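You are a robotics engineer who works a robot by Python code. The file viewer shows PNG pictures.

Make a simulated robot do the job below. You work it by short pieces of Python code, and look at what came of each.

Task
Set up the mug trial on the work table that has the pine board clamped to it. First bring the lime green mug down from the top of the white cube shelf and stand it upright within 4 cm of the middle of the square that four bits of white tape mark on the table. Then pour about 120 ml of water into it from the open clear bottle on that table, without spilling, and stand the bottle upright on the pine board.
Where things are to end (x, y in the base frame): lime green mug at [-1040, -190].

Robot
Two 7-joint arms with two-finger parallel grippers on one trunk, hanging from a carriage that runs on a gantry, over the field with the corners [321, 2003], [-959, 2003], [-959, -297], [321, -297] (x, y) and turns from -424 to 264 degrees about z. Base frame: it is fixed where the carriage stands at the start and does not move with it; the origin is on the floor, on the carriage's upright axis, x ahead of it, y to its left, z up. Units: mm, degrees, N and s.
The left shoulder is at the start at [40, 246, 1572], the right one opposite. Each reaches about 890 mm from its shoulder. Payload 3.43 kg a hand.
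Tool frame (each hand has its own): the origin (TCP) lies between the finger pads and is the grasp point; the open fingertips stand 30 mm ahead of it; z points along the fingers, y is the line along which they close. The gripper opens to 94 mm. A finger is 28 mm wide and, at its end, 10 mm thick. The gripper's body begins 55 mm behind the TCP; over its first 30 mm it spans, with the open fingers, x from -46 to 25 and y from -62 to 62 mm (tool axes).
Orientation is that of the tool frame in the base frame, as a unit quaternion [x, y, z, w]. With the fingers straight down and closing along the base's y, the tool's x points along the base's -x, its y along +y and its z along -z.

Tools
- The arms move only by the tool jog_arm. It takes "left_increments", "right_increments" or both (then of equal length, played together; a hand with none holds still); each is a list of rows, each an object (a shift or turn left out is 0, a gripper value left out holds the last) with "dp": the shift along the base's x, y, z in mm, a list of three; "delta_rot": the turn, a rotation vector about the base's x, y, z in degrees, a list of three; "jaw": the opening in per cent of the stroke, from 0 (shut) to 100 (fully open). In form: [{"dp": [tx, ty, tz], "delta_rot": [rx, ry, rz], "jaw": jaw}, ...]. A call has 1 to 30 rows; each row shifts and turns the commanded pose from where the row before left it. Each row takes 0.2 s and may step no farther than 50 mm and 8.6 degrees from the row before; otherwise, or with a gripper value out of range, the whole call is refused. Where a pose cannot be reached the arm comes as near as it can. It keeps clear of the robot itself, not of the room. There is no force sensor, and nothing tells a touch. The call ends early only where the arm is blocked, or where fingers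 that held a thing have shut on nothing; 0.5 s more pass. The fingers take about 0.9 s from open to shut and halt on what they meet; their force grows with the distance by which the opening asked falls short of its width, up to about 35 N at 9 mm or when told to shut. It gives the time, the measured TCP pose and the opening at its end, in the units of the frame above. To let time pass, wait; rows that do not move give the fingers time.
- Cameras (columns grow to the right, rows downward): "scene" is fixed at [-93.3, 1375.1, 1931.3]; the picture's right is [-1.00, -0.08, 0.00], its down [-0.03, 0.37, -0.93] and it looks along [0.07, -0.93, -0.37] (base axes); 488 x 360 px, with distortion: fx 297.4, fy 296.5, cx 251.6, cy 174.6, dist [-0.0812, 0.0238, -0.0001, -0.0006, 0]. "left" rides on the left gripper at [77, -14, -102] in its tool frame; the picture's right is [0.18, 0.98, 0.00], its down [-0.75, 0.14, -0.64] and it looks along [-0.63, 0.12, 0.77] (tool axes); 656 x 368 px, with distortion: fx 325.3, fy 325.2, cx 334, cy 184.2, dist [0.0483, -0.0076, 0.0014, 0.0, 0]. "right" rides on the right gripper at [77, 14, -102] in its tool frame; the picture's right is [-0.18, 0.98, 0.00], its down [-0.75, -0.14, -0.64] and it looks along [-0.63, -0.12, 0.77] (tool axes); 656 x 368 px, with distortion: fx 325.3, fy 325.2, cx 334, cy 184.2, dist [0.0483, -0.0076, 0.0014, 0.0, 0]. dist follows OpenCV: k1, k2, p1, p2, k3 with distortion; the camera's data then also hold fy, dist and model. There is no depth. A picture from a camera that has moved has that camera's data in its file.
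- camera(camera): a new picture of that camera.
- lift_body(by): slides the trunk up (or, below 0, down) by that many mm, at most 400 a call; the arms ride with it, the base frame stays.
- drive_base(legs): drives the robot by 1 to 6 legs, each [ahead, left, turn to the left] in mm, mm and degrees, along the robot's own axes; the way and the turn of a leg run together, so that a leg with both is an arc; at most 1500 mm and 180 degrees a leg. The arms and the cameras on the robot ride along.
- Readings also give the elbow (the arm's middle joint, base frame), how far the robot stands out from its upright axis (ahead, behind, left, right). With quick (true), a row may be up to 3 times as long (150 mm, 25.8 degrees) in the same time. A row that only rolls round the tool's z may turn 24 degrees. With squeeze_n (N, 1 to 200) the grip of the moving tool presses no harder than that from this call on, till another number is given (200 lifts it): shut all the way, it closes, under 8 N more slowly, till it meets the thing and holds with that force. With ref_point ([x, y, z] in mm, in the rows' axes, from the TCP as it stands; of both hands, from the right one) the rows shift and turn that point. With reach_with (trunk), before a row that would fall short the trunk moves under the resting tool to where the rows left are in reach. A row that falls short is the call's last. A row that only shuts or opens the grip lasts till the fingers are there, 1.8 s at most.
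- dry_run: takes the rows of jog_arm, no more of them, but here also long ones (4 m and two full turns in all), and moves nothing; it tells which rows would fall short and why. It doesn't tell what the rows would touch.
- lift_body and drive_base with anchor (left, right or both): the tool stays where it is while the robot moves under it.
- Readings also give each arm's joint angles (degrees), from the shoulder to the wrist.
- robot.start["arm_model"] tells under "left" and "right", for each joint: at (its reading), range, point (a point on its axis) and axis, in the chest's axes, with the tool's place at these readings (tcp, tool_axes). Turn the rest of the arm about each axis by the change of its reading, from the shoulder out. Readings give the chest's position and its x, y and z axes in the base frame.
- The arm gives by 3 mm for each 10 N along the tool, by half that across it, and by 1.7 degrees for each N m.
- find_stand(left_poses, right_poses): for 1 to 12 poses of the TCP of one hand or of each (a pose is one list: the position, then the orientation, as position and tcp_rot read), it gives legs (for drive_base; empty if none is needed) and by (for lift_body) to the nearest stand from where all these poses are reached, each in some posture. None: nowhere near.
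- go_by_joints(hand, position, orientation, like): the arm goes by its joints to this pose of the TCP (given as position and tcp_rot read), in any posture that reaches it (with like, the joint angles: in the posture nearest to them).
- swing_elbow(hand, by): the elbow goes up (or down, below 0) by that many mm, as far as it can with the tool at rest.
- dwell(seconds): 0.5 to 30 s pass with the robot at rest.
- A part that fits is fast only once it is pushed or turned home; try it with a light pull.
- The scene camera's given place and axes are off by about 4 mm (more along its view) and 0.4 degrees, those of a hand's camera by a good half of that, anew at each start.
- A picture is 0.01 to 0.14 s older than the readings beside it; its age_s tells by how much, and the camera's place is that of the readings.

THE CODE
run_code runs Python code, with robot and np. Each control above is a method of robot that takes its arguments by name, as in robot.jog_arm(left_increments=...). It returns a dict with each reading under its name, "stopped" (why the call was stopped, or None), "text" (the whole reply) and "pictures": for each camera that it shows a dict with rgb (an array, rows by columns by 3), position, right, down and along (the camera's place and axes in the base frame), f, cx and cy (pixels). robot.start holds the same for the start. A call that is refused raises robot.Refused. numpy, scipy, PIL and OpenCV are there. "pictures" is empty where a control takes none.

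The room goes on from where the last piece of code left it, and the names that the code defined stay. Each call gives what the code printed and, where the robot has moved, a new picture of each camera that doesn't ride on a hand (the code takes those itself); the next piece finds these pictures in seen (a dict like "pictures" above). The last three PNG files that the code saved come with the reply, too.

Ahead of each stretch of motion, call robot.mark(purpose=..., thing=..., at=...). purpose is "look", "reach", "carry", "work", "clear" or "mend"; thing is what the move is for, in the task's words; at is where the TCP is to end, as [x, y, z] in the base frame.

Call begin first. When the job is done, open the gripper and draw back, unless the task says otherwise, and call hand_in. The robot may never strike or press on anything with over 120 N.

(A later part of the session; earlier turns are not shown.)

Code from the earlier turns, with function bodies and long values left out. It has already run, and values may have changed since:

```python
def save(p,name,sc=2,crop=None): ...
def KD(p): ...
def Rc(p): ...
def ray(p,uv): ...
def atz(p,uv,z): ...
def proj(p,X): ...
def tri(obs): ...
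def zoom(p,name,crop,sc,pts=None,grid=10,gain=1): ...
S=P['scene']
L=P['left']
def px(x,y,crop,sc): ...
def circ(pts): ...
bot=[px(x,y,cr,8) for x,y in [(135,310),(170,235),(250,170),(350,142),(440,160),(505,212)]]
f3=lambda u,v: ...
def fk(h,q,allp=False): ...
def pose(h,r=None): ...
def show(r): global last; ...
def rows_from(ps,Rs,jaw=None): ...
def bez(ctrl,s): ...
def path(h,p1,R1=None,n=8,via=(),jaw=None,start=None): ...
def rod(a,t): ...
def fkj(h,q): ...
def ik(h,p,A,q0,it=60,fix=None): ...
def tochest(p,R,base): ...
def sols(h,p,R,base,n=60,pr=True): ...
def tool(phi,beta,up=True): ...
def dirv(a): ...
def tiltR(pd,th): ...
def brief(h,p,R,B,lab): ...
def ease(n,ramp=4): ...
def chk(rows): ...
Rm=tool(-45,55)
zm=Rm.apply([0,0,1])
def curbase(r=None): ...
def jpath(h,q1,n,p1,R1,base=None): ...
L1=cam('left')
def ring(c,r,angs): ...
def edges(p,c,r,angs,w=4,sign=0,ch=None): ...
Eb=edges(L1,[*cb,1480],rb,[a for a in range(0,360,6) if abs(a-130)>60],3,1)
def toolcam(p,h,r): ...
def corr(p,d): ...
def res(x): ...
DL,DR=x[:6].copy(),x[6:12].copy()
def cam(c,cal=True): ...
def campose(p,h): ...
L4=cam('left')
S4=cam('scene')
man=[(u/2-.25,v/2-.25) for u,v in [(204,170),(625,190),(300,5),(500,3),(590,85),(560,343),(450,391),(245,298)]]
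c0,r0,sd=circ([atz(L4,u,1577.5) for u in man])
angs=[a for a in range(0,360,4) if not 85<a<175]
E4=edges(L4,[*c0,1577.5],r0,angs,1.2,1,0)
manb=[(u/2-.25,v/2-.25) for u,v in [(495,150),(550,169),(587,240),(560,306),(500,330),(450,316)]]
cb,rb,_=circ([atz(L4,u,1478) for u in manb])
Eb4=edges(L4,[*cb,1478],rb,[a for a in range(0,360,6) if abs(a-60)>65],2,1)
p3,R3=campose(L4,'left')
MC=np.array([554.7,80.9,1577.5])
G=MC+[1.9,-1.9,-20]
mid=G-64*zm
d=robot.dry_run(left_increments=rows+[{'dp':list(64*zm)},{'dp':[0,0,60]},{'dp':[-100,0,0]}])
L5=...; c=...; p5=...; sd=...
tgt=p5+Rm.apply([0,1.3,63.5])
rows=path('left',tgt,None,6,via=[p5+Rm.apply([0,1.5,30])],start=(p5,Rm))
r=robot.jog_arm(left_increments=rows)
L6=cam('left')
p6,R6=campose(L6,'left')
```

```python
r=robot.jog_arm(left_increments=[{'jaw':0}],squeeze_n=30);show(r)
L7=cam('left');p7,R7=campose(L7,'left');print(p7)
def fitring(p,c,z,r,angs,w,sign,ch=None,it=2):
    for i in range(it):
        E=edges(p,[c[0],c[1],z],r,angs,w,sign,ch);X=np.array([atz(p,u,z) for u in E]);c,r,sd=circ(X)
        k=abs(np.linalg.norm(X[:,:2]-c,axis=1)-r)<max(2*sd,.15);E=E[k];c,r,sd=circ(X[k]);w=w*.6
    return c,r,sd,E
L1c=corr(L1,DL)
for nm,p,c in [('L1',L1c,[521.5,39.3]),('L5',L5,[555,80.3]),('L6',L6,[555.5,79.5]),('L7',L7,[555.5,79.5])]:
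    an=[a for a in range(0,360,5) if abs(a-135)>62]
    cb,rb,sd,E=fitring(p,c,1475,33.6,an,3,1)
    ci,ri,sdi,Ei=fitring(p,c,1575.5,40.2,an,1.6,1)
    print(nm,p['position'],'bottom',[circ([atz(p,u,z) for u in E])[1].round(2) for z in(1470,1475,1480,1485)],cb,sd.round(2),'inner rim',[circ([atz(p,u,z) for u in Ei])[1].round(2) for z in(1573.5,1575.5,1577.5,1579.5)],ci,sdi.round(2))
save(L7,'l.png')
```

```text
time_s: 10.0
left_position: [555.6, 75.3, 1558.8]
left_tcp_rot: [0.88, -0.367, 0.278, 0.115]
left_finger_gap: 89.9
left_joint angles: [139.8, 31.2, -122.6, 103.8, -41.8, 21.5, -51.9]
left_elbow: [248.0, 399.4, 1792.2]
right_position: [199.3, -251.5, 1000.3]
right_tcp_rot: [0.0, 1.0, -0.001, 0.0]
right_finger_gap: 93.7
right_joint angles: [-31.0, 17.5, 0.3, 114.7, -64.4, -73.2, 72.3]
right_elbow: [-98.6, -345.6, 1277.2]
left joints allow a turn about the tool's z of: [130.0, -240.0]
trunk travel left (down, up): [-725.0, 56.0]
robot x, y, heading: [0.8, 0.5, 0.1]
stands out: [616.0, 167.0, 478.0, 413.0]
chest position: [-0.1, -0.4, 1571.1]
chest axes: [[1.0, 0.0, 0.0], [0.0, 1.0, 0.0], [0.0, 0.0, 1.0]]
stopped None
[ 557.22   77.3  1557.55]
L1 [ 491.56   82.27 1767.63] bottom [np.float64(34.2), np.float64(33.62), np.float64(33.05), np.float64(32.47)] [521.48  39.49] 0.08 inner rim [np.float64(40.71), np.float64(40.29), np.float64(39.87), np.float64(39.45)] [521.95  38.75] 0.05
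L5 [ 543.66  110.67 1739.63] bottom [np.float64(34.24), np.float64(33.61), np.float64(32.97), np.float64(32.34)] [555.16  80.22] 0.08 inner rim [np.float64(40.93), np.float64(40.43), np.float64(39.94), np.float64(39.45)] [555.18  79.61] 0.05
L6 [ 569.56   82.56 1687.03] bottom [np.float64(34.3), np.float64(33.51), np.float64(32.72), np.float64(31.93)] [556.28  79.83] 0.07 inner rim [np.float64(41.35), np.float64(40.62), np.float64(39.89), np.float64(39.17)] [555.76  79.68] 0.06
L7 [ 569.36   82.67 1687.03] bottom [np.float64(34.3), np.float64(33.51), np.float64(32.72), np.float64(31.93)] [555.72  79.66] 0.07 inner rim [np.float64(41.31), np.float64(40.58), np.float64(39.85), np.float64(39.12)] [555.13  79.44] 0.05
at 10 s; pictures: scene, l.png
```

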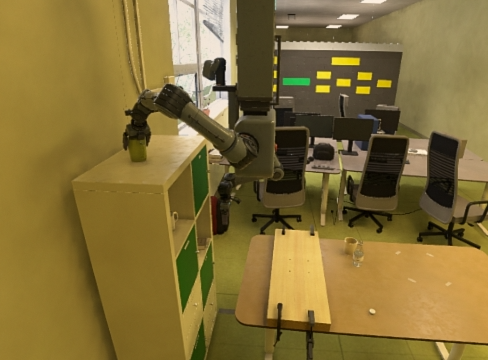

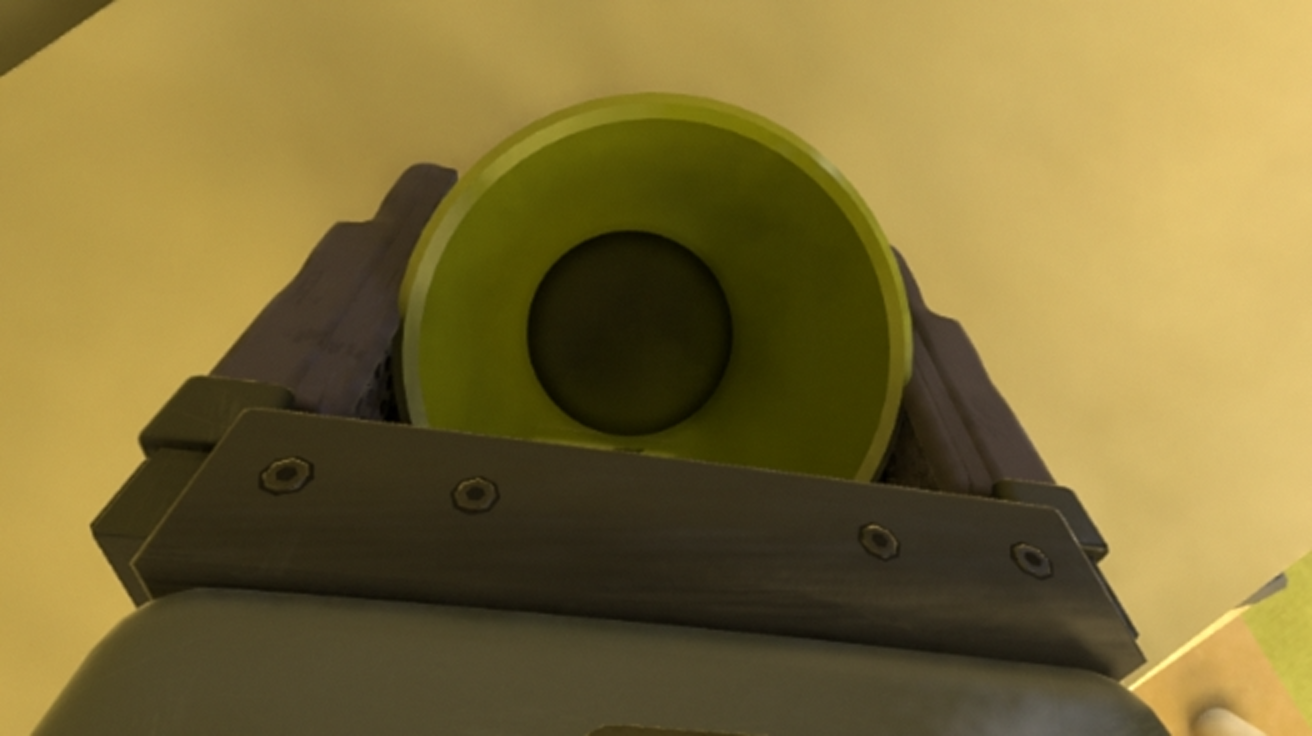

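```python
Mt=np.array([-1040,-190.]);Bt=np.array([-650,-195.]);Bd=np.array([-340,-120.])
def plan(h,a,l,cz,phb,php,phd,be=10):
    base=Mt-a*dirv(h)[:2]-l*dirv(h+90)[:2]
    rel=lambda P:np.array([(P-base)@dirv(h)[:2],(P-base)@dirv(h+90)[:2]])
    z0=700-cz+1571;b=np.r_[rel(Bt),z0+60];d=np.r_[rel(Bd),z0+100];m=np.array([a,l,z0])
    Rb=tool(phb,be);zb=Rb.apply([0,0,1]);Rp=tool(php,be);pd=php+90
    seq=[([a,l,1630],Rm),(m+[0,0,90],Rm),(m+[0,0,90]-90*zm,Rm),(b-130*zb+[0,0,80],tool(phb,25)),(b-70*zb,Rb),(b,Rb),(b+[0,0,40],Rb),
         (m-130*dirv(pd)+[0,0,100],Rp),(m-120*dirv(pd)+[0,0,110],tiltR(pd,60)*Rp),(m-125*dirv(pd)+[0,0,150],tiltR(pd,95)*Rp),(m-130*dirv(pd)+[0,0,110],Rp),
         (d+[0,0,40],tool(phd,be)),(d,tool(phd,be)),(d-100*tool(phd,be).apply([0,0,1]),tool(phd,be))]
    ps=[p7]+[np.array(s[0],float) for s in seq];Rs=[Rm]+[s[1] for s in seq]
    print((h,a,l,cz,phb,php,phd),'base',base,'b',b[:2],'d',d[:2]);print('   ',robot.dry_run(left_increments=rows_from(ps,Rs))['text'])
    return ps,Rs
for cz in [1370,1300,1230]:
    ps,Rs=plan(-110,500,0,cz,-15,-60,10)
ps,Rs=plan(-110,500,0,1300,-15,-60,10)
for i in [2,6,8,10,13]: brief('left',ps[i],Rs[i],[0,0,1571,0],str(i))
for cz in [1370,1300]:
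  for az in [-100,-120]:
    cpos=np.array([500,0,810+250])+133*dirv(az)
    for up,be in[(True,42),(False,82)]:
        R=tool(az+180,be,up);brief('right',cpos-R.apply([77,14,-102]),R,[0,0,cz,0],f'obs {cz} {az} {up}')
```

```text
(-110, 500, 0, 1370, -15, -60, 10) base [-868.99  279.85] b [371.31 368.19] d [194.81 633.84]
    every row is in reach
(-110, 500, 0, 1300, -15, -60, 10) base [-868.99  279.85] b [371.31 368.19] d [194.81 633.84]
    every row is in reach
(-110, 500, 0, 1230, -15, -60, 10) base [-868.99  279.85] b [371.31 368.19] d [194.81 633.84]
    left hand would fall short: row 12, 14 (row 12: joint 1, 5 at its end (1 is at the shoulder); short by 48.0 mm and 5.0 degrees; another posture of the arm reaches the last pose; with reach_with the robot looks for a place from which the rows are in reach)
(-110, 500, 0, 1300, -15, -60, 10) base [-868.99  279.85] b [371.31 368.19] d [194.81 633.84]
    every row is in reach
2 10
     [  86.    6. -147.   88.   -3.  -22.  -58.] elbow [377. 263. -47.] m 0.0
     [  45.   26.  -81.   86.  -29.  -33. -111.] elbow [ 268.  367. -221.] m 49.0
     [ -1. -23.  -2.  88.  -5. -62. 137.] elbow [  65.  113. -312.] m 0.0
6 13
     [   7.   55.  -87.   77.   66.    8. -114.] elbow [  68.  505. -219.] m 18.0
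     [ -11.   52.  -56.   81.   50.   18. -125.] elbow [  12.  497. -228.] m 34.0
     [  55.   -5.  145.   85.   14. -112.   14.] elbow [ 302.  234. -217.] m 2.0
8 7
     [  56.   12. -146.   79.   61.  -13. -112.] elbow [ 303.  301. -209.] m 1.0
     [  35.   27. -105.   85.   33.    5. -135.] elbow [ 212.  374. -264.] m 37.0
     [-12.  -5.  -9.  82. -49.  -3. 161.] elbow [   1.  214. -337.] m 11.0
10 8
     [  59.   14. -147.   78.   68.    2.  -14.] elbow [ 310.  311. -196.] m 0.0
     [ 31.  31. -93.  86.  22.  23. -44.] elbow [ 199.  392. -263.] m 54.0
     [  -5.  -13.    8.   75.  -76.   -6. -108.] elbow [  43.  175. -333.] m 8.0
13 7
     [-27.  61. -64.  58.  84.   3. -84.] elbow [ -34.  528. -176.] m 0.0
     [ -47.   50.  -18.   68.   61.   27. -100.] elbow [-104.  500. -175.] m 19.0
     [142. 123. 140.  62.  75.  15. -91.] elbow [ -67.  519. -173.] m 7.0
obs 1370 -100 True 6
     [  88.   39. -139.   98.    4.   12. -112.] elbow [ 315. -443.  -34.] m 8.0
     [  68.   48. -107.   97.  -20.   11. -127.] elbow [ 268. -478. -100.] m 40.0
     [  14.  -22.   13.   90.   71. -115.   23.] elbow [ 148. -123. -298.] m 0.0
obs 1370 -100 False 9
     [ 107.    1. -147.   89.  -25.   17.  101.] elbow [ 371. -235.   77.] m 0.0
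     [  81.   18. -101.   82.  -67.   -5.   74.] elbow [ 367. -321.  -59.] m 17.0
     [  20.  -23.    6.   86.  -51. -110.  -29.] elbow [ 174. -118. -285.] m 0.0
obs 1370 -120 True 5
     [  68.   50. -115.  111.   -4.  -15. -114.] elbow [ 256. -488. -102.] m 32.0
     [  29.   50.  -64.  110.  -28.  -18. -130.] elbow [ 169. -488. -202.] m 34.0
     [   7.   35.  -29.  109.  -48.  -26. -144.] elbow [ 100. -426. -282.] m 28.0
obs 1370 -120 False 8
     [  95.   13. -123.   91.  -50.    2.  108.] elbow [ 376. -300.   13.] m 24.0
     [  95.   13. -123.   91.  -50.    2.  108.] elbow [ 376. -300.   13.] m 24.0
     [  16.  -23.    4.   90.  -55. -110.   -5.] elbow [ 156. -117. -293.] m 0.0
obs 1300 -100 True 5
     [ 100.   41. -143.  107.    2.   12. -107.] elbow [ 308. -455.   24.] m 4.0
     [  69.   53.  -95.  106.  -31.    8. -124.] elbow [ 251. -499.  -86.] m 38.0
     [102. -20. 147.  99.  81. -15. -70.] elbow [ 363. -147.   42.] m 0.0
obs 1300 -100 False 3
     [ 111.    9. -135.   94.  -39.   18.   96.] elbow [ 363. -276.  103.] m 12.0
     [  97.   17. -112.   90.  -62.    8.   84.] elbow [ 371. -319.   29.] m 22.0
     [ 79.  20. -85.  85. -82.  -8.  74.] elbow [ 364. -330.  -61.] m 2.0
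obs 1300 -120 True 7
     [  92.   48. -134.  120.   -0.  -16. -101.] elbow [ 285. -482.  -12.] m 13.0
     [  17.   43.  -36.  118.  -51.  -25. -127.] elbow [ 139. -464. -241.] m 26.0
     [   2.  -22.   -3.  114.   84. -109.   40.] elbow [  84. -117. -312.] m 0.0
obs 1300 -120 False 3
     [ 111.   10. -133.   99.  -42.   12.  118.] elbow [ 362. -283.  104.] m 14.0
     [  97.   18. -112.   95.  -62.    2.  107.] elbow [ 370. -325.   28.] m 22.0
     [ 85.  21. -94.  93. -76.  -7. 101.] elbow [ 366. -338.  -33.] m 8.0
at 10 s; pictures: scene
```

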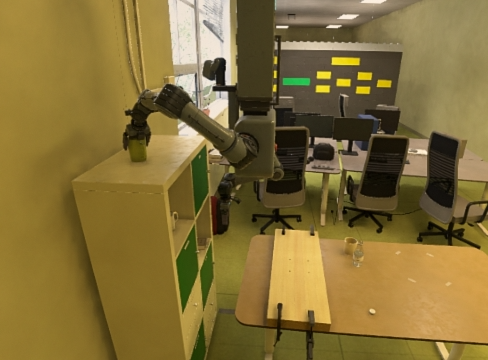

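```python
robot.mark(purpose='carry',thing='lime green mug',at=[-1040,-190,790])
rows=path('left',[470,-50,1625],None,10,via=[p7+[0,0,60],p7+[0,0,70]],start=(p7,Rm));chk(rows)
d=robot.dry_run(left_increments=rows);print(d['text'])
if 'every' in d['text']:
    r=robot.jog_arm(left_increments=rows);show(r)
    L8=cam('left');p8,R8=campose(L8,'left');print(p8)
    def muginhand(Lx):
        q=dict(L7);q['rgb']=Lx['rgb'];an=[a for a in range(0,360,5) if abs(a-135)>62]
        cb,rb,sd,E=fitring(q,[555.7,79.7],1473,33.85,an,6,1,it=3);ci,ri,sdi,Ei=fitring(q,[555.1,79.4],1577.5,39.9,an,2,1)
        print('bottom',cb,rb,sd,'rim',ci,ri,sdi)
    muginhand(L7);muginhand(L8);save(L8,'l.png')
```

```text
n 10 max dp 37.9 max rot 0.0
every row is in reach
time_s: 12.4
left_position: [467.3, -51.6, 1625.1]
left_tcp_rot: [0.88, -0.367, 0.278, 0.115]
left_finger_gap: 89.9
left_joint angles: [147.1, 17.8, -110.5, 104.9, -45.8, 24.8, -32.2]
left_elbow: [229.1, 320.8, 1841.9]
right_position: [199.0, -251.3, 1000.4]
right_tcp_rot: [0.0, 1.0, -0.001, 0.0]
right_finger_gap: 93.7
right_joint angles: [-31.0, 17.4, 0.3, 114.7, -64.4, -73.2, 72.3]
right_elbow: [-98.6, -345.6, 1277.2]
left joints allow a turn about the tool's z of: [160.0, -210.0]
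trunk travel left (down, up): [-725.0, 56.0]
robot x, y, heading: [0.8, 0.5, 0.1]
stands out: [527.0, 167.0, 389.0, 412.0]
chest position: [-0.2, -0.4, 1571.1]
chest axes: [[1.0, 0.0, -0.0002], [0.0, 1.0, 0.0], [0.0002, 0.0, 1.0]]
stopped None
[ 467.43  -50.98 1625.94]
bottom [555.58  79.63] 33.830694466171366 0.07544585561076188 rim [555.39  79.51] 39.85130458677881 0.05017603175247604
bottom [555.64  79.54] 33.79413271136651 0.057150097362479474 rim [555.38  79.52] 39.86807951635015 0.05251059238950911
at 12 s; pictures: scene, l.png
```

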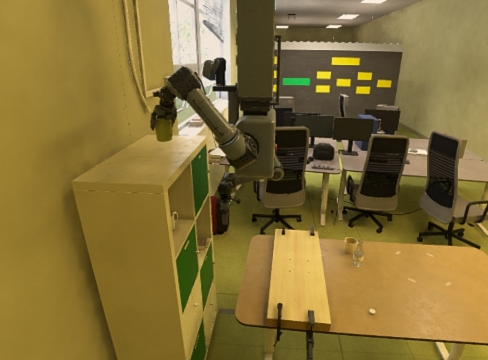

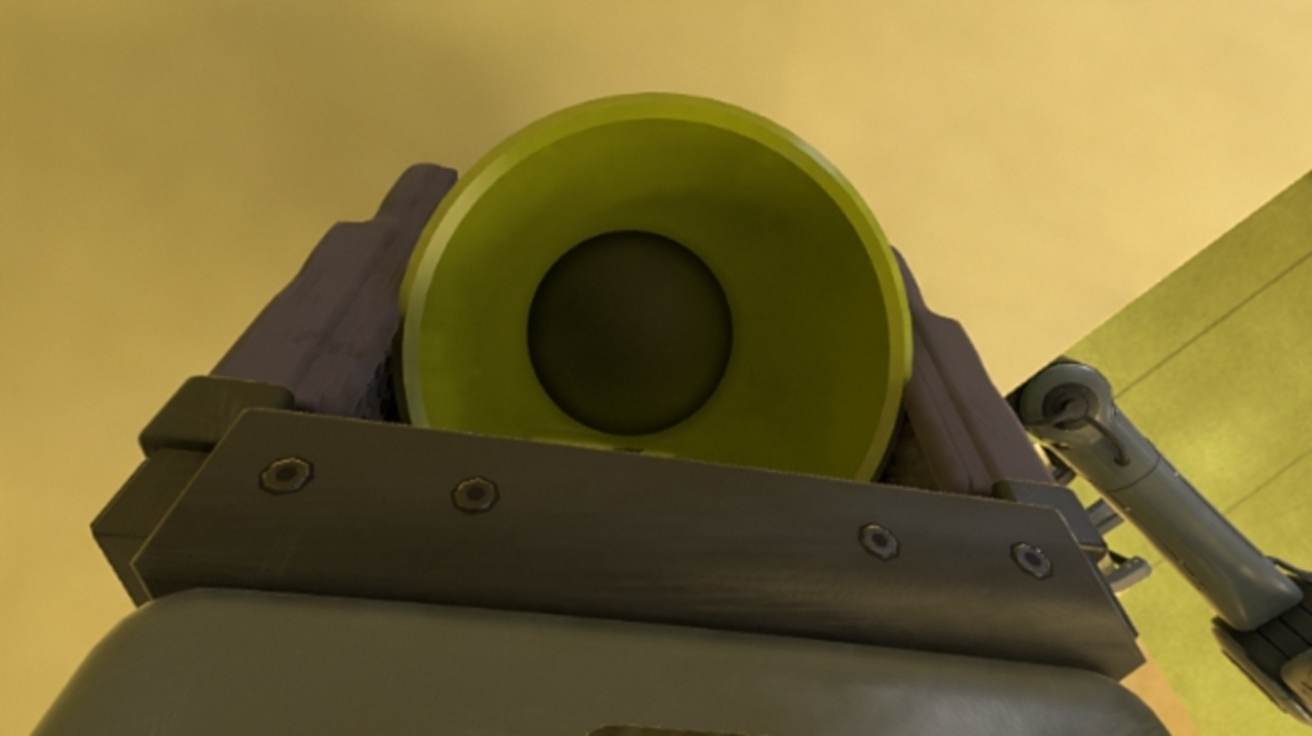

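```python
r=robot.drive_base(legs=[[-785,-641,-110]]);show(r)
L9=cam('left');R9=cam('right');muginhand(L9);save(L9,'l.png');save(R9,'r.png')
```

```text
time_s: 17.7
left_position: [-1038.4, -190.1, 1625.2]
left_tcp_rot: [-0.21, 0.93, -0.068, -0.294]
left_finger_gap: 89.9
left_joint angles: [147.1, 17.8, -110.5, 104.8, -45.8, 24.8, -32.3]
left_elbow: [-605.0, -89.1, 1844.0]
right_position: [-1137.7, 129.4, 1000.3]
right_tcp_rot: [0.816, 0.578, -0.001, 0.0]
right_finger_gap: 93.7
right_joint angles: [-31.0, 17.5, 0.3, 114.7, -64.4, -73.2, 72.3]
right_elbow: [-1128.5, 444.3, 1277.2]
trunk travel left (down, up): [-724.0, 57.0]
robot x, y, heading: [-835.4, 234.8, -109.2]
stands out: [528.0, 167.0, 390.0, 413.0]
chest position: [-835.1, 233.8, 1570.2]
chest axes: [[-0.3312, -0.9436, 0.0], [0.9436, -0.3312, 0.0002], [-0.0002, 0.0, 1.0]]
cut short: leg 1
stopped None
bottom [555.33  79.96] 36.148550562700976 0.8502897072755741 rim [555.37  79.54] 39.873331398831226 0.05228354277300752
at 18 s; pictures: scene, l.png, r.png
```

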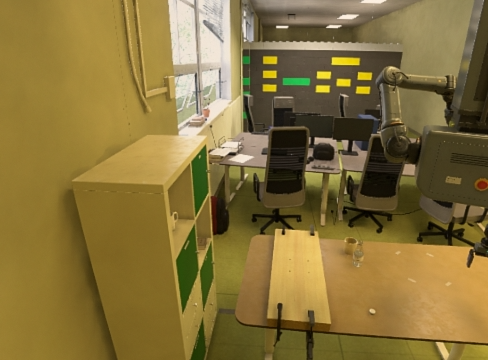

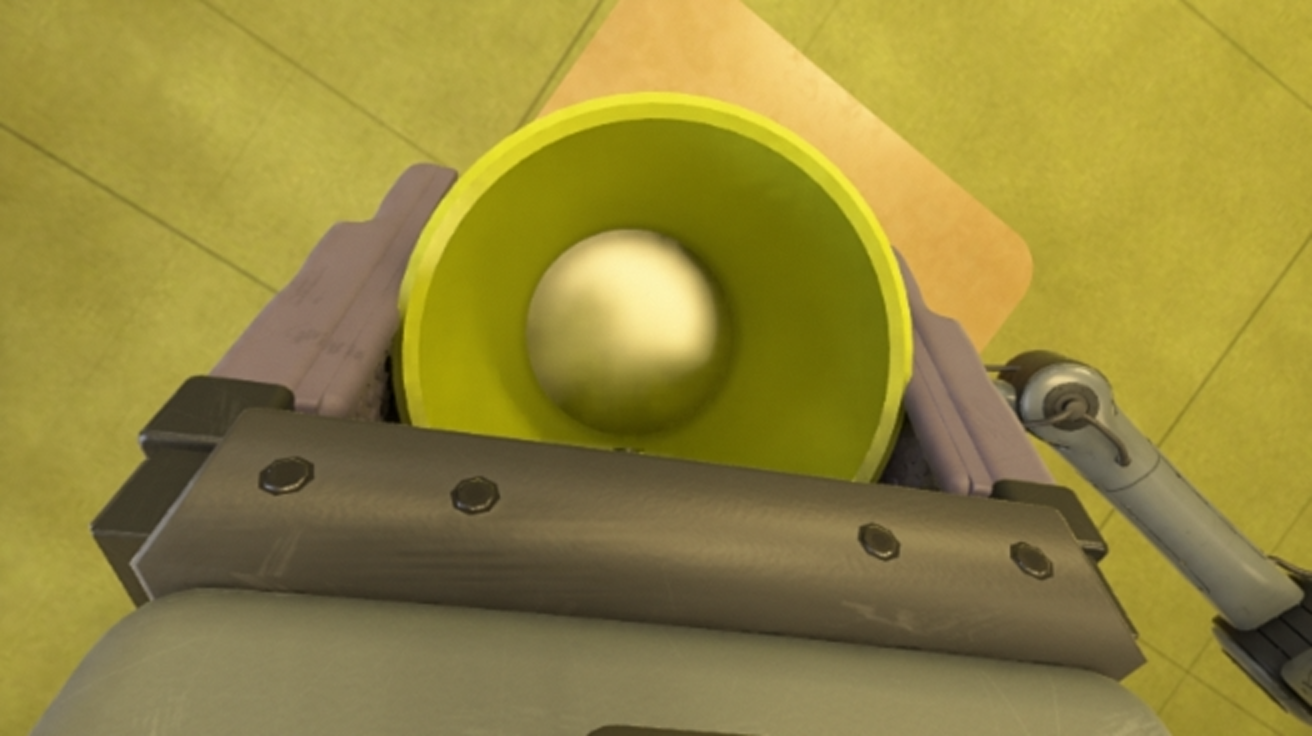

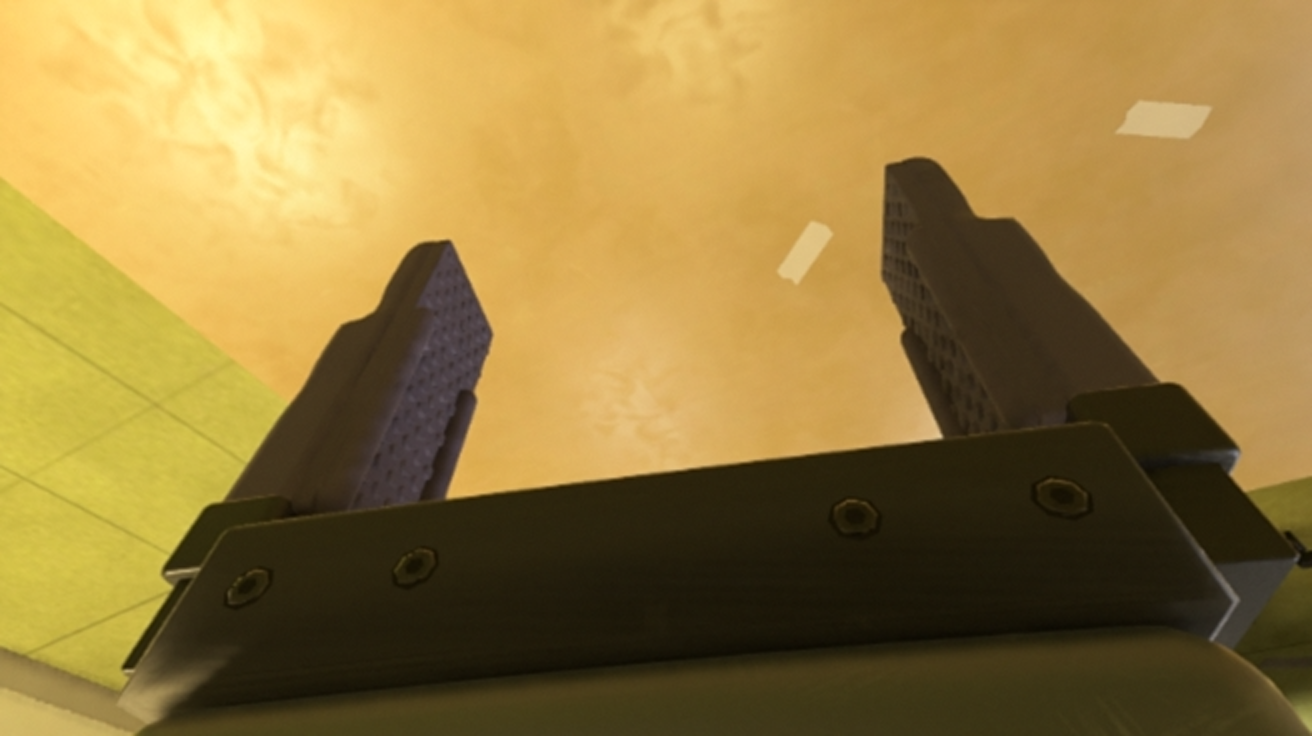

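```python
def blob(p,uv,w=25,ch=2):
    a=np.asarray(p['rgb']).astype(float);u,v=int(uv[0]),int(uv[1])
    u0,v0=max(0,u-w),max(0,v-w);s=a[v0:v+w+1,u0:u+w+1,ch]
    yy,xx=np.mgrid[:s.shape[0],:s.shape[1]];b=np.ones(s.shape,bool);b[2:-2,2:-2]=0
    A=np.c_[xx[b],yy[b],np.ones(b.sum())];k=np.linalg.lstsq(A,s[b],rcond=None)[0];s=s-(k[0]*xx+k[1]*yy+k[2])
    top=np.sort(s.ravel())[-5];m=np.clip((s-.3*top)/(.4*top),0,1)
    return np.array([u0+(m*xx).sum()/m.sum(),v0+(m*yy).sum()/m.sum()])
TS=[blob(S,f3(u,v),8) for u,v in [(1193,758),(1290,765),(1345,852),(1236,840)]];print(TS)
t2=blob(R9,(402,126),24);t3=blob(R9,(581,60),32);print(t2,t3)
Sc=corr(S,np.array([0,0,0,-0.42,0,0]))
print(proj(Sc,[MC]),proj(S,[MC]))
for s_ in (S,Sc):
    print(tri([(s_,TS[2]),(R9,t2)]),tri([(s_,TS[3]),(R9,t3)]))
for z in [690,700,710,720]: print(z,np.mean([atz(Sc,u,z) for u in TS],0),atz(R9,t2,z),atz(R9,t3,z),atz(Sc,TS[2],z),atz(Sc,TS[3],z))
```

```text
[array([397.56, 252.21]), array([429.45, 254.51]), array([447.87, 283.49]), array([411.35, 279.75])]
[402.13 125.38] [581.61  59.37]
[[135.53 137.58]] [[135.61 139.75]]
(array([-1135.51,   -34.41,   722.91]), [np.float64(5.039616316976834), np.float64(5.039616316977288)]) (array([-930.76,  -56.97,  723.19]), [np.float64(3.4509964002328086), np.float64(3.4509964002328077)])
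(array([-1139.23,   -37.45,   708.85]), [np.float64(10.577953613617309), np.float64(10.57795361361725)]) (array([-930.89,  -55.01,  715.27]), [np.float64(9.849142092448881), np.float64(9.849142092448947)])
690 [-1060.73  -197.92   690.  ] [-1135.7    -59.75   690.  ] [-913.39  -83.25  690.  ] [-1156.96   -46.     690.  ] [-947.06  -70.19  690.  ]
700 [-1052.93  -185.24   700.  ] [-1134.9    -53.58   700.  ] [-918.    -76.51  700.  ] [-1148.39   -34.55   700.  ] [-940.18  -58.55  700.  ]
710 [-1045.14  -172.57   710.  ] [-1134.1    -47.42   710.  ] [-922.61  -69.78  710.  ] [-1139.82   -23.1    710.  ] [-933.3   -46.91  710.  ]
720 [-1037.35  -159.9    720.  ] [-1133.29   -41.26   720.  ] [-927.22  -63.04  720.  ] [-1131.25   -11.65   720.  ] [-926.43  -35.26  720.  ]
at 18 s; pictures: none, as the robot has not moved
```

```python
r=robot.lift_body(by=-180);show(r)
R10=cam('right');L10=cam('left');save(R10,'r.png');save(L10,'l.png')
print(campose(L10,'left')[0],campose(R10,'right')[0])
```

```text
time_s: 20.5
left_position: [-1039.4, -191.1, 1446.7]
left_tcp_rot: [-0.21, 0.93, -0.068, -0.294]
left_finger_gap: 89.9
left_joint angles: [147.2, 17.7, -110.5, 104.7, -45.7, 24.9, -32.3]
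left_elbow: [-606.9, -86.7, 1664.0]
right_position: [-1137.9, 131.4, 820.9]
right_tcp_rot: [0.816, 0.578, -0.001, 0.0]
right_finger_gap: 93.7
right_joint angles: [-30.9, 17.4, 0.4, 114.8, -64.9, -73.3, 72.7]
right_elbow: [-1133.5, 442.8, 1096.4]
trunk travel left (down, up): [-544.0, 237.0]
robot x, y, heading: [-835.5, 235.1, -109.3]
stands out: [528.0, 167.0, 389.0, 412.0]
chest position: [-836.7, 234.5, 1390.1]
chest axes: [[-0.3314, -0.9435, -0.0001], [0.9435, -0.3314, 0.0], [0.0, -0.0001, 1.0]]
stopped None
[-1039.9   -189.7   1446.14] [-1138.77   129.6    820.27]
at 20 s; pictures: scene, r.png, l.png
```

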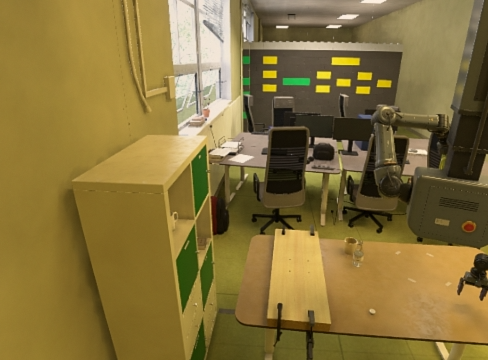

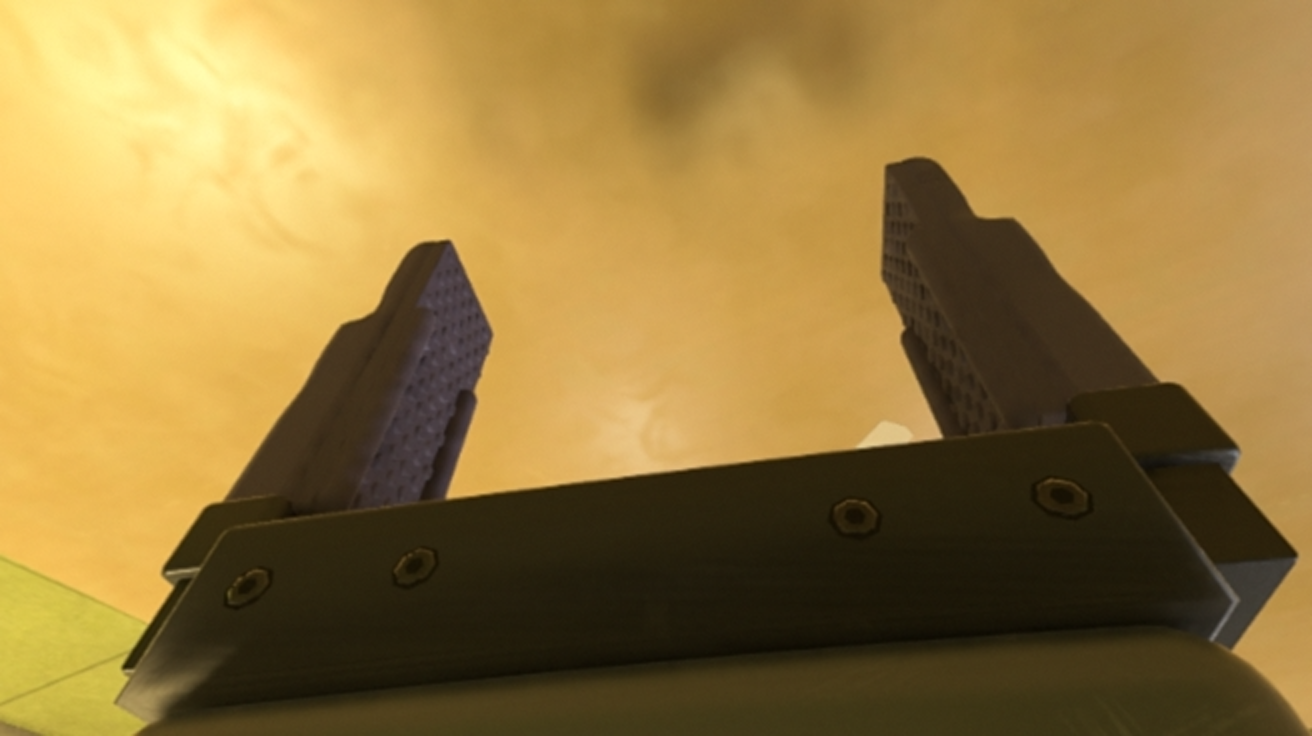

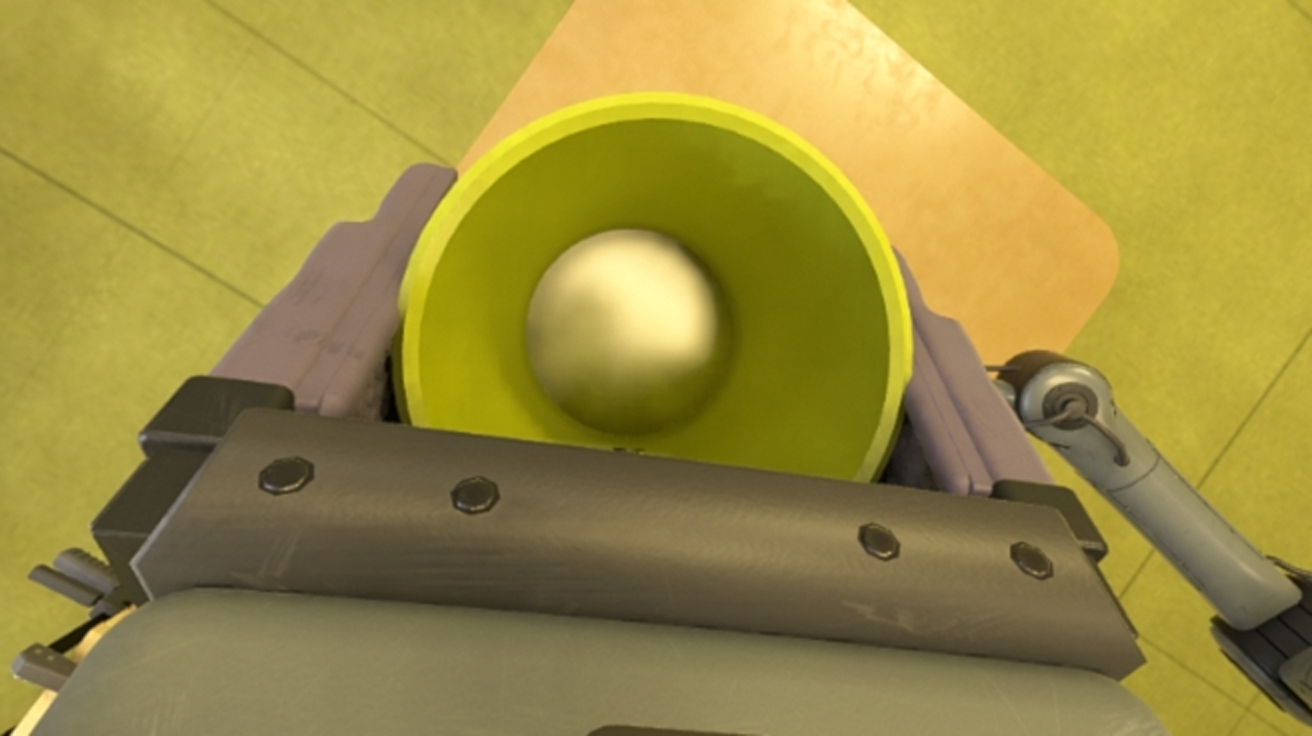

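```python
print(tri([(R9,(813/2-.25,221/2-.25)),(R10,(884/2-.25,421/2-.25))]))
pL,RL=campose(L10,'left');pR,RR=campose(R10,'right')
Rm2=tool(-154.35,55);print(np.degrees((RL*Rm2.inv()).as_rotvec()))
M=np.array([-1040,-190,718.])
az=162;Ro=tool(az+180,32);po=M+124*dirv(az)+[0,0,222]
print(po);o=sols('right',po,Ro,curbase())
pc,A=tochest(po,Ro,curbase())
q1,e,pts=ik('right',pc,A,[45,50,-80,98,-30,15,-130]);print(q1,e)
rowsR,ps=jpath('right',q1,24,po,Ro);chk(rowsR);print(ps[::2])
tL=M+2.9*dirv(-154.35)+[0,0,89.5+30]
rowsL=path('left',tL,Rm2,24,start=(pL,RL));chk(rowsL)
print(robot.dry_run(left_increments=rowsL,right_increments=rowsR)['text'])
```

```text
(array([-1120.66,   -23.22,   720.17]), [np.float64(0.19230029900393655), np.float64(0.192300299004184)])
[-0.18  0.08 -0.1 ]
[-1157.93  -151.68   940.  ]
   [  84.   41. -145.   83.   18.   39. -117.] elbow [ 304. -454.  -55.] margin 2.0
   [  79.   45. -134.   83.    6.   40. -125.] elbow [ 287. -470.  -69.] margin 13.0
   [  66.   50. -108.   83.  -19.   38. -141.] elbow [ 256. -487. -107.] margin 31.0
   [  51.   50.  -82.   80.  -40.   34. -154.] elbow [ 231. -485. -148.] margin 18.0
   [  41.   47.  -64.   77.  -53.   29. -163.] elbow [ 217. -474. -180.] margin 9.0
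   [  33.   41.  -45.   73.  -68.   20. -172.] elbow [ 204. -452. -215.] margin 0.0
[  53.12   50.1   -85.62   80.5   -36.99   34.92 -152.57] 0.00466027207847861
n 24 max dp 34.8 max rot 14.2
[[-1137.9    131.4    820.9 ]
 [-1123.87   104.22   820.99]
 [-1091.11    46.41   826.2 ]
 [-1058.94    -4.48   836.79]
 [-1033.66   -43.01   848.9 ]
 [-1017.48   -71.53   860.25]
 [-1011.94   -92.71   870.05]
 [-1017.77  -109.07   878.75]
 [-1034.95  -122.44   887.67]
 [-1062.74  -133.83   898.59]
 [-1099.81  -143.35   913.31]
 [-1139.9   -149.82   931.16]
 [-1157.93  -151.68   940.  ]]
n 24 max dp 28.8 max rot 0.0
every row is in reach
at 20 s; pictures: scene
```

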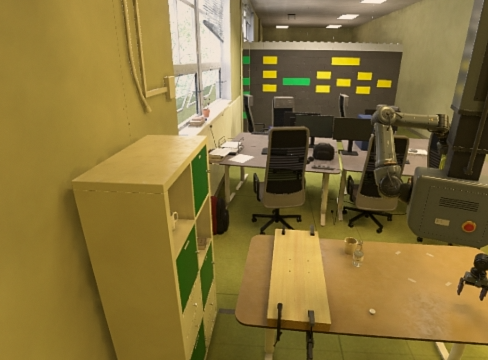

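```python
M=np.array([-1040,-190,720.])
tL=M+2.9*dirv(-154.35)+[0,0,89.5+22]
rowsL=path('left',tL,Rm2,17,start=(pL,RL));chk(rowsL)
d=robot.dry_run(left_increments=rowsL);print(d['text'])
if 'every' in d['text']:
    robot.mark(purpose='carry',thing='lime green mug',at=[-1042.6,-191.3,809.5])
    r=robot.jog_arm(left_increments=rowsL);show(r)
    L11=cam('left');R11=cam('right');print(tL,campose(L11,'left')[0]);muginhand(L11);save(L11,'l.png');save(R11,'r.png')
```

```text
n 17 max dp 43.5 max rot 0.0
every row is in reach
time_s: 24.2
left_position: [-1043.1, -193.0, 831.4]
left_tcp_rot: [-0.21, 0.93, -0.068, -0.294]
left_finger_gap: 89.9
left_joint angles: [66.2, 9.5, -124.5, 78.1, -12.2, -27.1, -78.8]
left_elbow: [-686.8, -181.2, 1239.1]
right_position: [-1138.1, 131.6, 820.5]
right_tcp_rot: [0.816, 0.578, 0.0, 0.0]
right_finger_gap: 93.7
right_joint angles: [-30.9, 17.7, 0.1, 114.6, -64.3, -73.1, 72.6]
right_elbow: [-1130.4, 445.6, 1103.4]
left joints allow a turn about the tool's z of: [110.0, -270.0]
trunk travel left (down, up): [-544.0, 237.0]
robot x, y, heading: [-835.5, 235.1, -109.3]
stands out: [530.0, 167.0, 358.0, 414.0]
chest position: [-834.6, 236.4, 1393.0]
chest axes: [[-0.3314, -0.9435, -0.0001], [0.9435, -0.3314, -0.0001], [0.0, -0.0002, 1.0]]
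stopped None
[-1042.61  -191.26   831.5 ] [-1042.72  -191.05   830.33]
bottom [556.35  79.61] 35.65038577164906 0.8592393062183944 rim [555.47  79.43] 39.864408974163666 0.04552726582666257
at 24 s; pictures: scene, l.png, r.png
```

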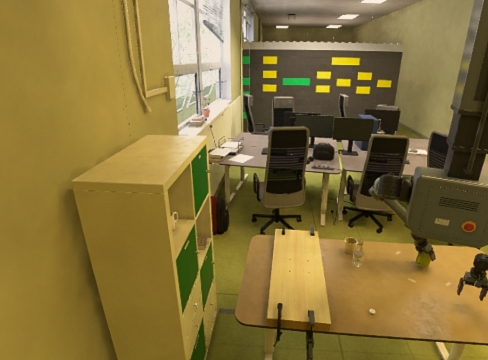

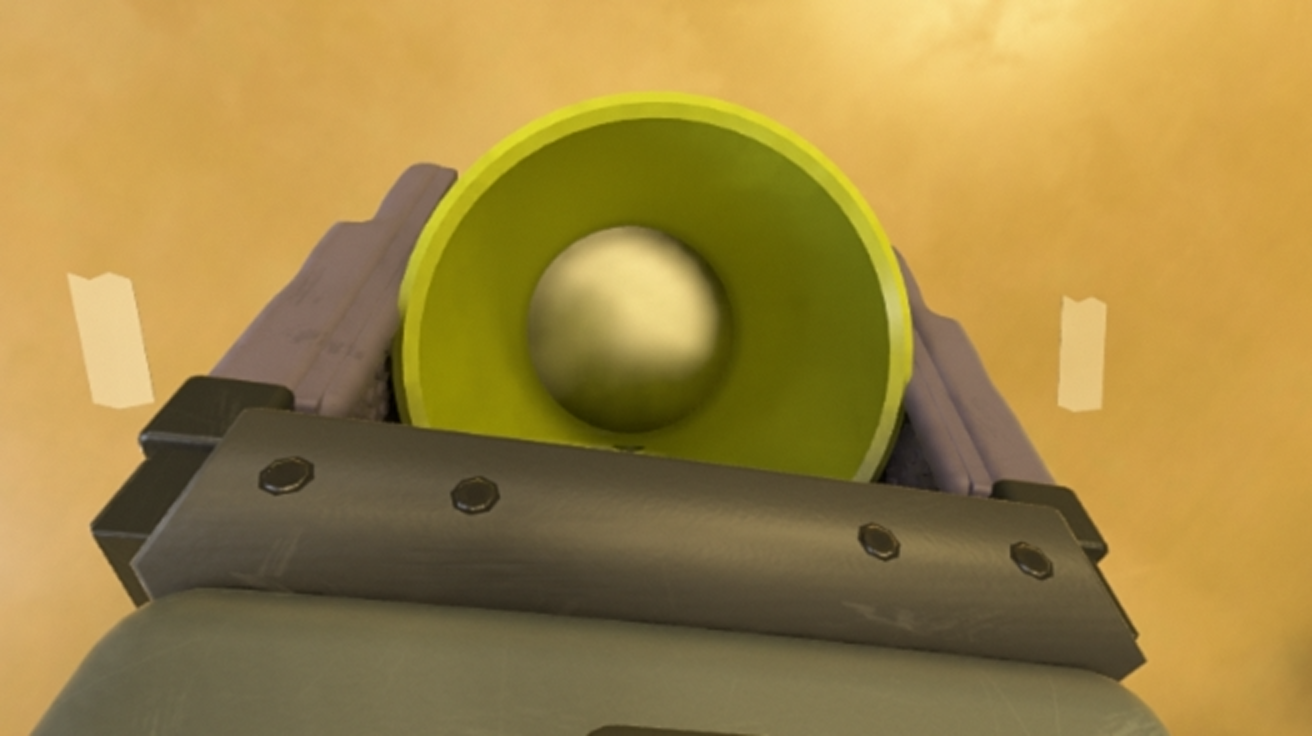

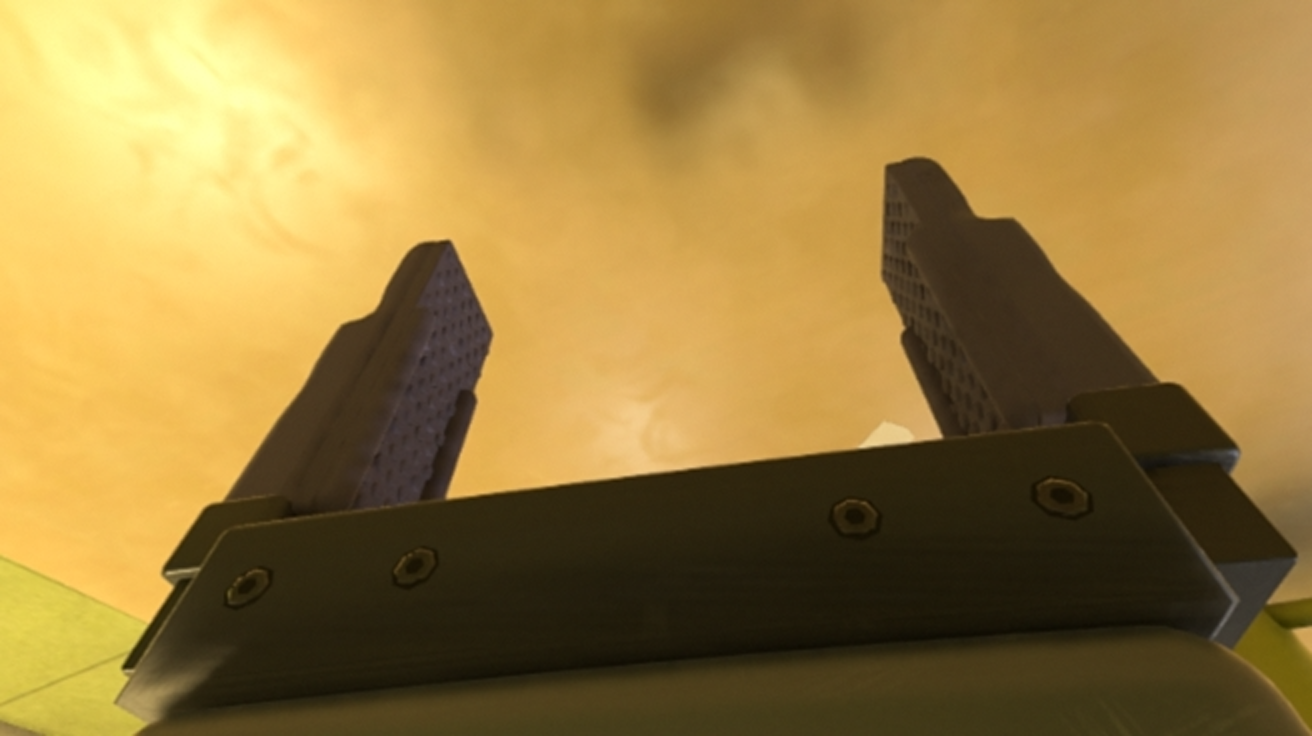

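```python
h2=lambda u,v:(u/2-.25,v/2-.25)
ta=h2(111,341);tb=h2(1082,354)
print(tri([(L11,tb),(R9,t2)]))
print(tri([(L11,h2(1058,406)),(R9,h2(833,234))]),tri([(L11,h2(1102,408)),(R9,h2(813,221)),(R10,h2(884,421))]))
for z in [716,720,724]: print(z,atz(L11,ta,z),atz(L11,tb,z),(atz(L11,ta,z)+atz(L11,tb,z))/2)
Lc=corr(L,DL)
for z in [1464,1468,1472]: print(z,circ([atz(Lc,u,z) for u in bot]))
```

```text
(array([-1132.43,   -39.56,   722.35]), [np.float64(0.696853546091327), np.float64(0.6968535460913983)])
(array([-1111.25,   -36.04,   723.35]), [np.float64(1.3904690602099596), np.float64(1.3904690602099132)]) (array([-1120.04,   -20.65,   723.18]), [np.float64(0.9041639062339882), np.float64(0.8035613514867669), np.float64(0.7557013652181528)])
716 [-940.81 -331.74  716.  ] [-1134.13   -35.11   716.  ] [-1037.47  -183.43   716.  ]
720 [-942.46 -329.65  720.  ] [-1132.61   -37.88   720.  ] [-1037.53  -183.76   720.  ]
724 [-944.11 -327.55  724.  ] [-1131.08   -40.66   724.  ] [-1037.59  -184.1    724.  ]
1464 (array([523.03,  39.66]), np.float64(37.25340367451339), np.float64(0.21200587457368267))
1468 (array([521.07,  38.76]), np.float64(36.908449387855654), np.float64(0.21004276978279093))
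1472 (array([519.11,  37.85]), np.float64(36.56349510120671), np.float64(0.20807966499185468))
at 24 s; pictures: none, as the robot has not moved
```

```python
pL,RL=campose(L11,'left')
rows=[{'dp':[0.5,1,-5]},{'dp':[0.5,1,-7]},{'dp':[0,0,-4.5]},{'dp':[0,0,-2.5]},{'dp':[0,0,-1.3]}]
r=robot.jog_arm(left_increments=rows);show(r)
L12=cam('left');p,R=campose(L12,'left');print(p,np.degrees((R*RL.inv()).as_rotvec()));muginhand(L12);save(L12,'l.png')
```

```text
time_s: 25.4
left_position: [-1041.2, -189.3, 811.6]
left_tcp_rot: [-0.21, 0.93, -0.067, -0.294]
left_finger_gap: 89.9
left_joint angles: [64.0, 8.3, -125.5, 74.6, -10.1, -26.0, -79.9]
left_elbow: [-691.8, -172.1, 1227.8]
right_position: [-1138.1, 131.2, 820.6]
right_tcp_rot: [0.816, 0.578, 0.0, 0.0]
right_finger_gap: 93.7
right_joint angles: [-30.9, 17.7, 0.1, 114.6, -64.3, -73.1, 72.6]
right_elbow: [-1130.4, 445.6, 1103.4]
left joints allow a turn about the tool's z of: [110.0, -270.0]
trunk travel left (down, up): [-544.0, 237.0]
robot x, y, heading: [-835.5, 235.1, -109.3]
stands out: [528.0, 167.0, 352.0, 414.0]
chest position: [-834.7, 236.3, 1393.1]
chest axes: [[-0.3314, -0.9435, 0.0001], [0.9435, -0.3314, 0.0], [0.0001, 0.0, 1.0]]
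stopped None
[-1041.39  -188.19   811.77] [ 0.16 -0.05 -0.05]
bottom [557.32  79.53] 35.019606870041386 0.7101282495463758 rim [555.45  79.45] 39.87087518453228 0.043887045293263434
at 25 s; pictures: scene, l.png
```

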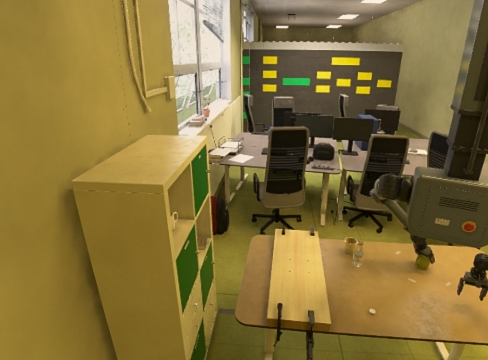

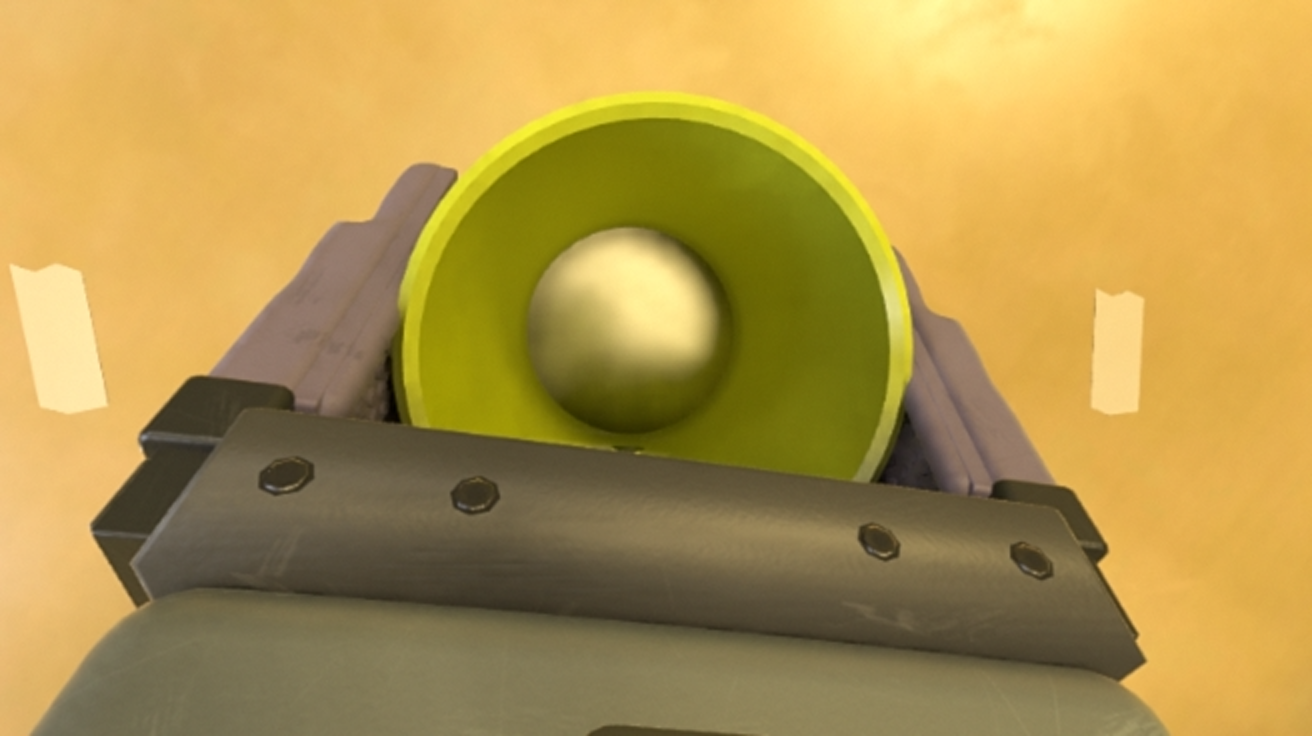

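```python
pL,RL=campose(L12,'left');zm2=Rm2.apply([0,0,1])
robot.mark(purpose='clear',thing='lime green mug',at=[float(v) for v in pL-90*zm2])
r=robot.jog_arm(left_increments=[{'jaw':100}]);last=r;print(r['left_finger_gap'],r['left_position'],r['stopped'])
L13=cam('left');pL,RL=campose(L13,'left');print(pL);muginhand(L13);save(L13,'l.png')
B=np.array([-637,-198,720.]);phb=-125;Rb=tool(phb,10)
pv=B-135*dirv(phb)+[0,0,172]
rows1=path('left',pL-90*zm2,None,5,start=(pL,RL))
rows2=path('left',pv,Rb,14,via=[pL-190*zm2+[0,20,0],[-720,-30,930]],start=(pL-90*zm2,RL));chk(rows1);chk(rows2)
print(pv,robot.dry_run(left_increments=rows1+rows2+[{'dp':list(70*dirv(phb)+[0,0,-100])},{'dp':list(65*dirv(phb)+[0,0,-12])}])['text'])
```

```text
93.9 [-1041.9, -189.3, 811.7] None
[-1041.14  -188.55   810.47]
bottom [556.6   79.88] 35.24609678621073 0.5443803852506314 rim [555.66  78.69] 40.19684137467766 0.03769887268231708
n 5 max dp 27.8 max rot 0.0
n 14 max dp 48.4 max rot 4.8
[-559.57  -87.41  892.  ] every row is in reach
at 26 s; pictures: scene, l.png
```

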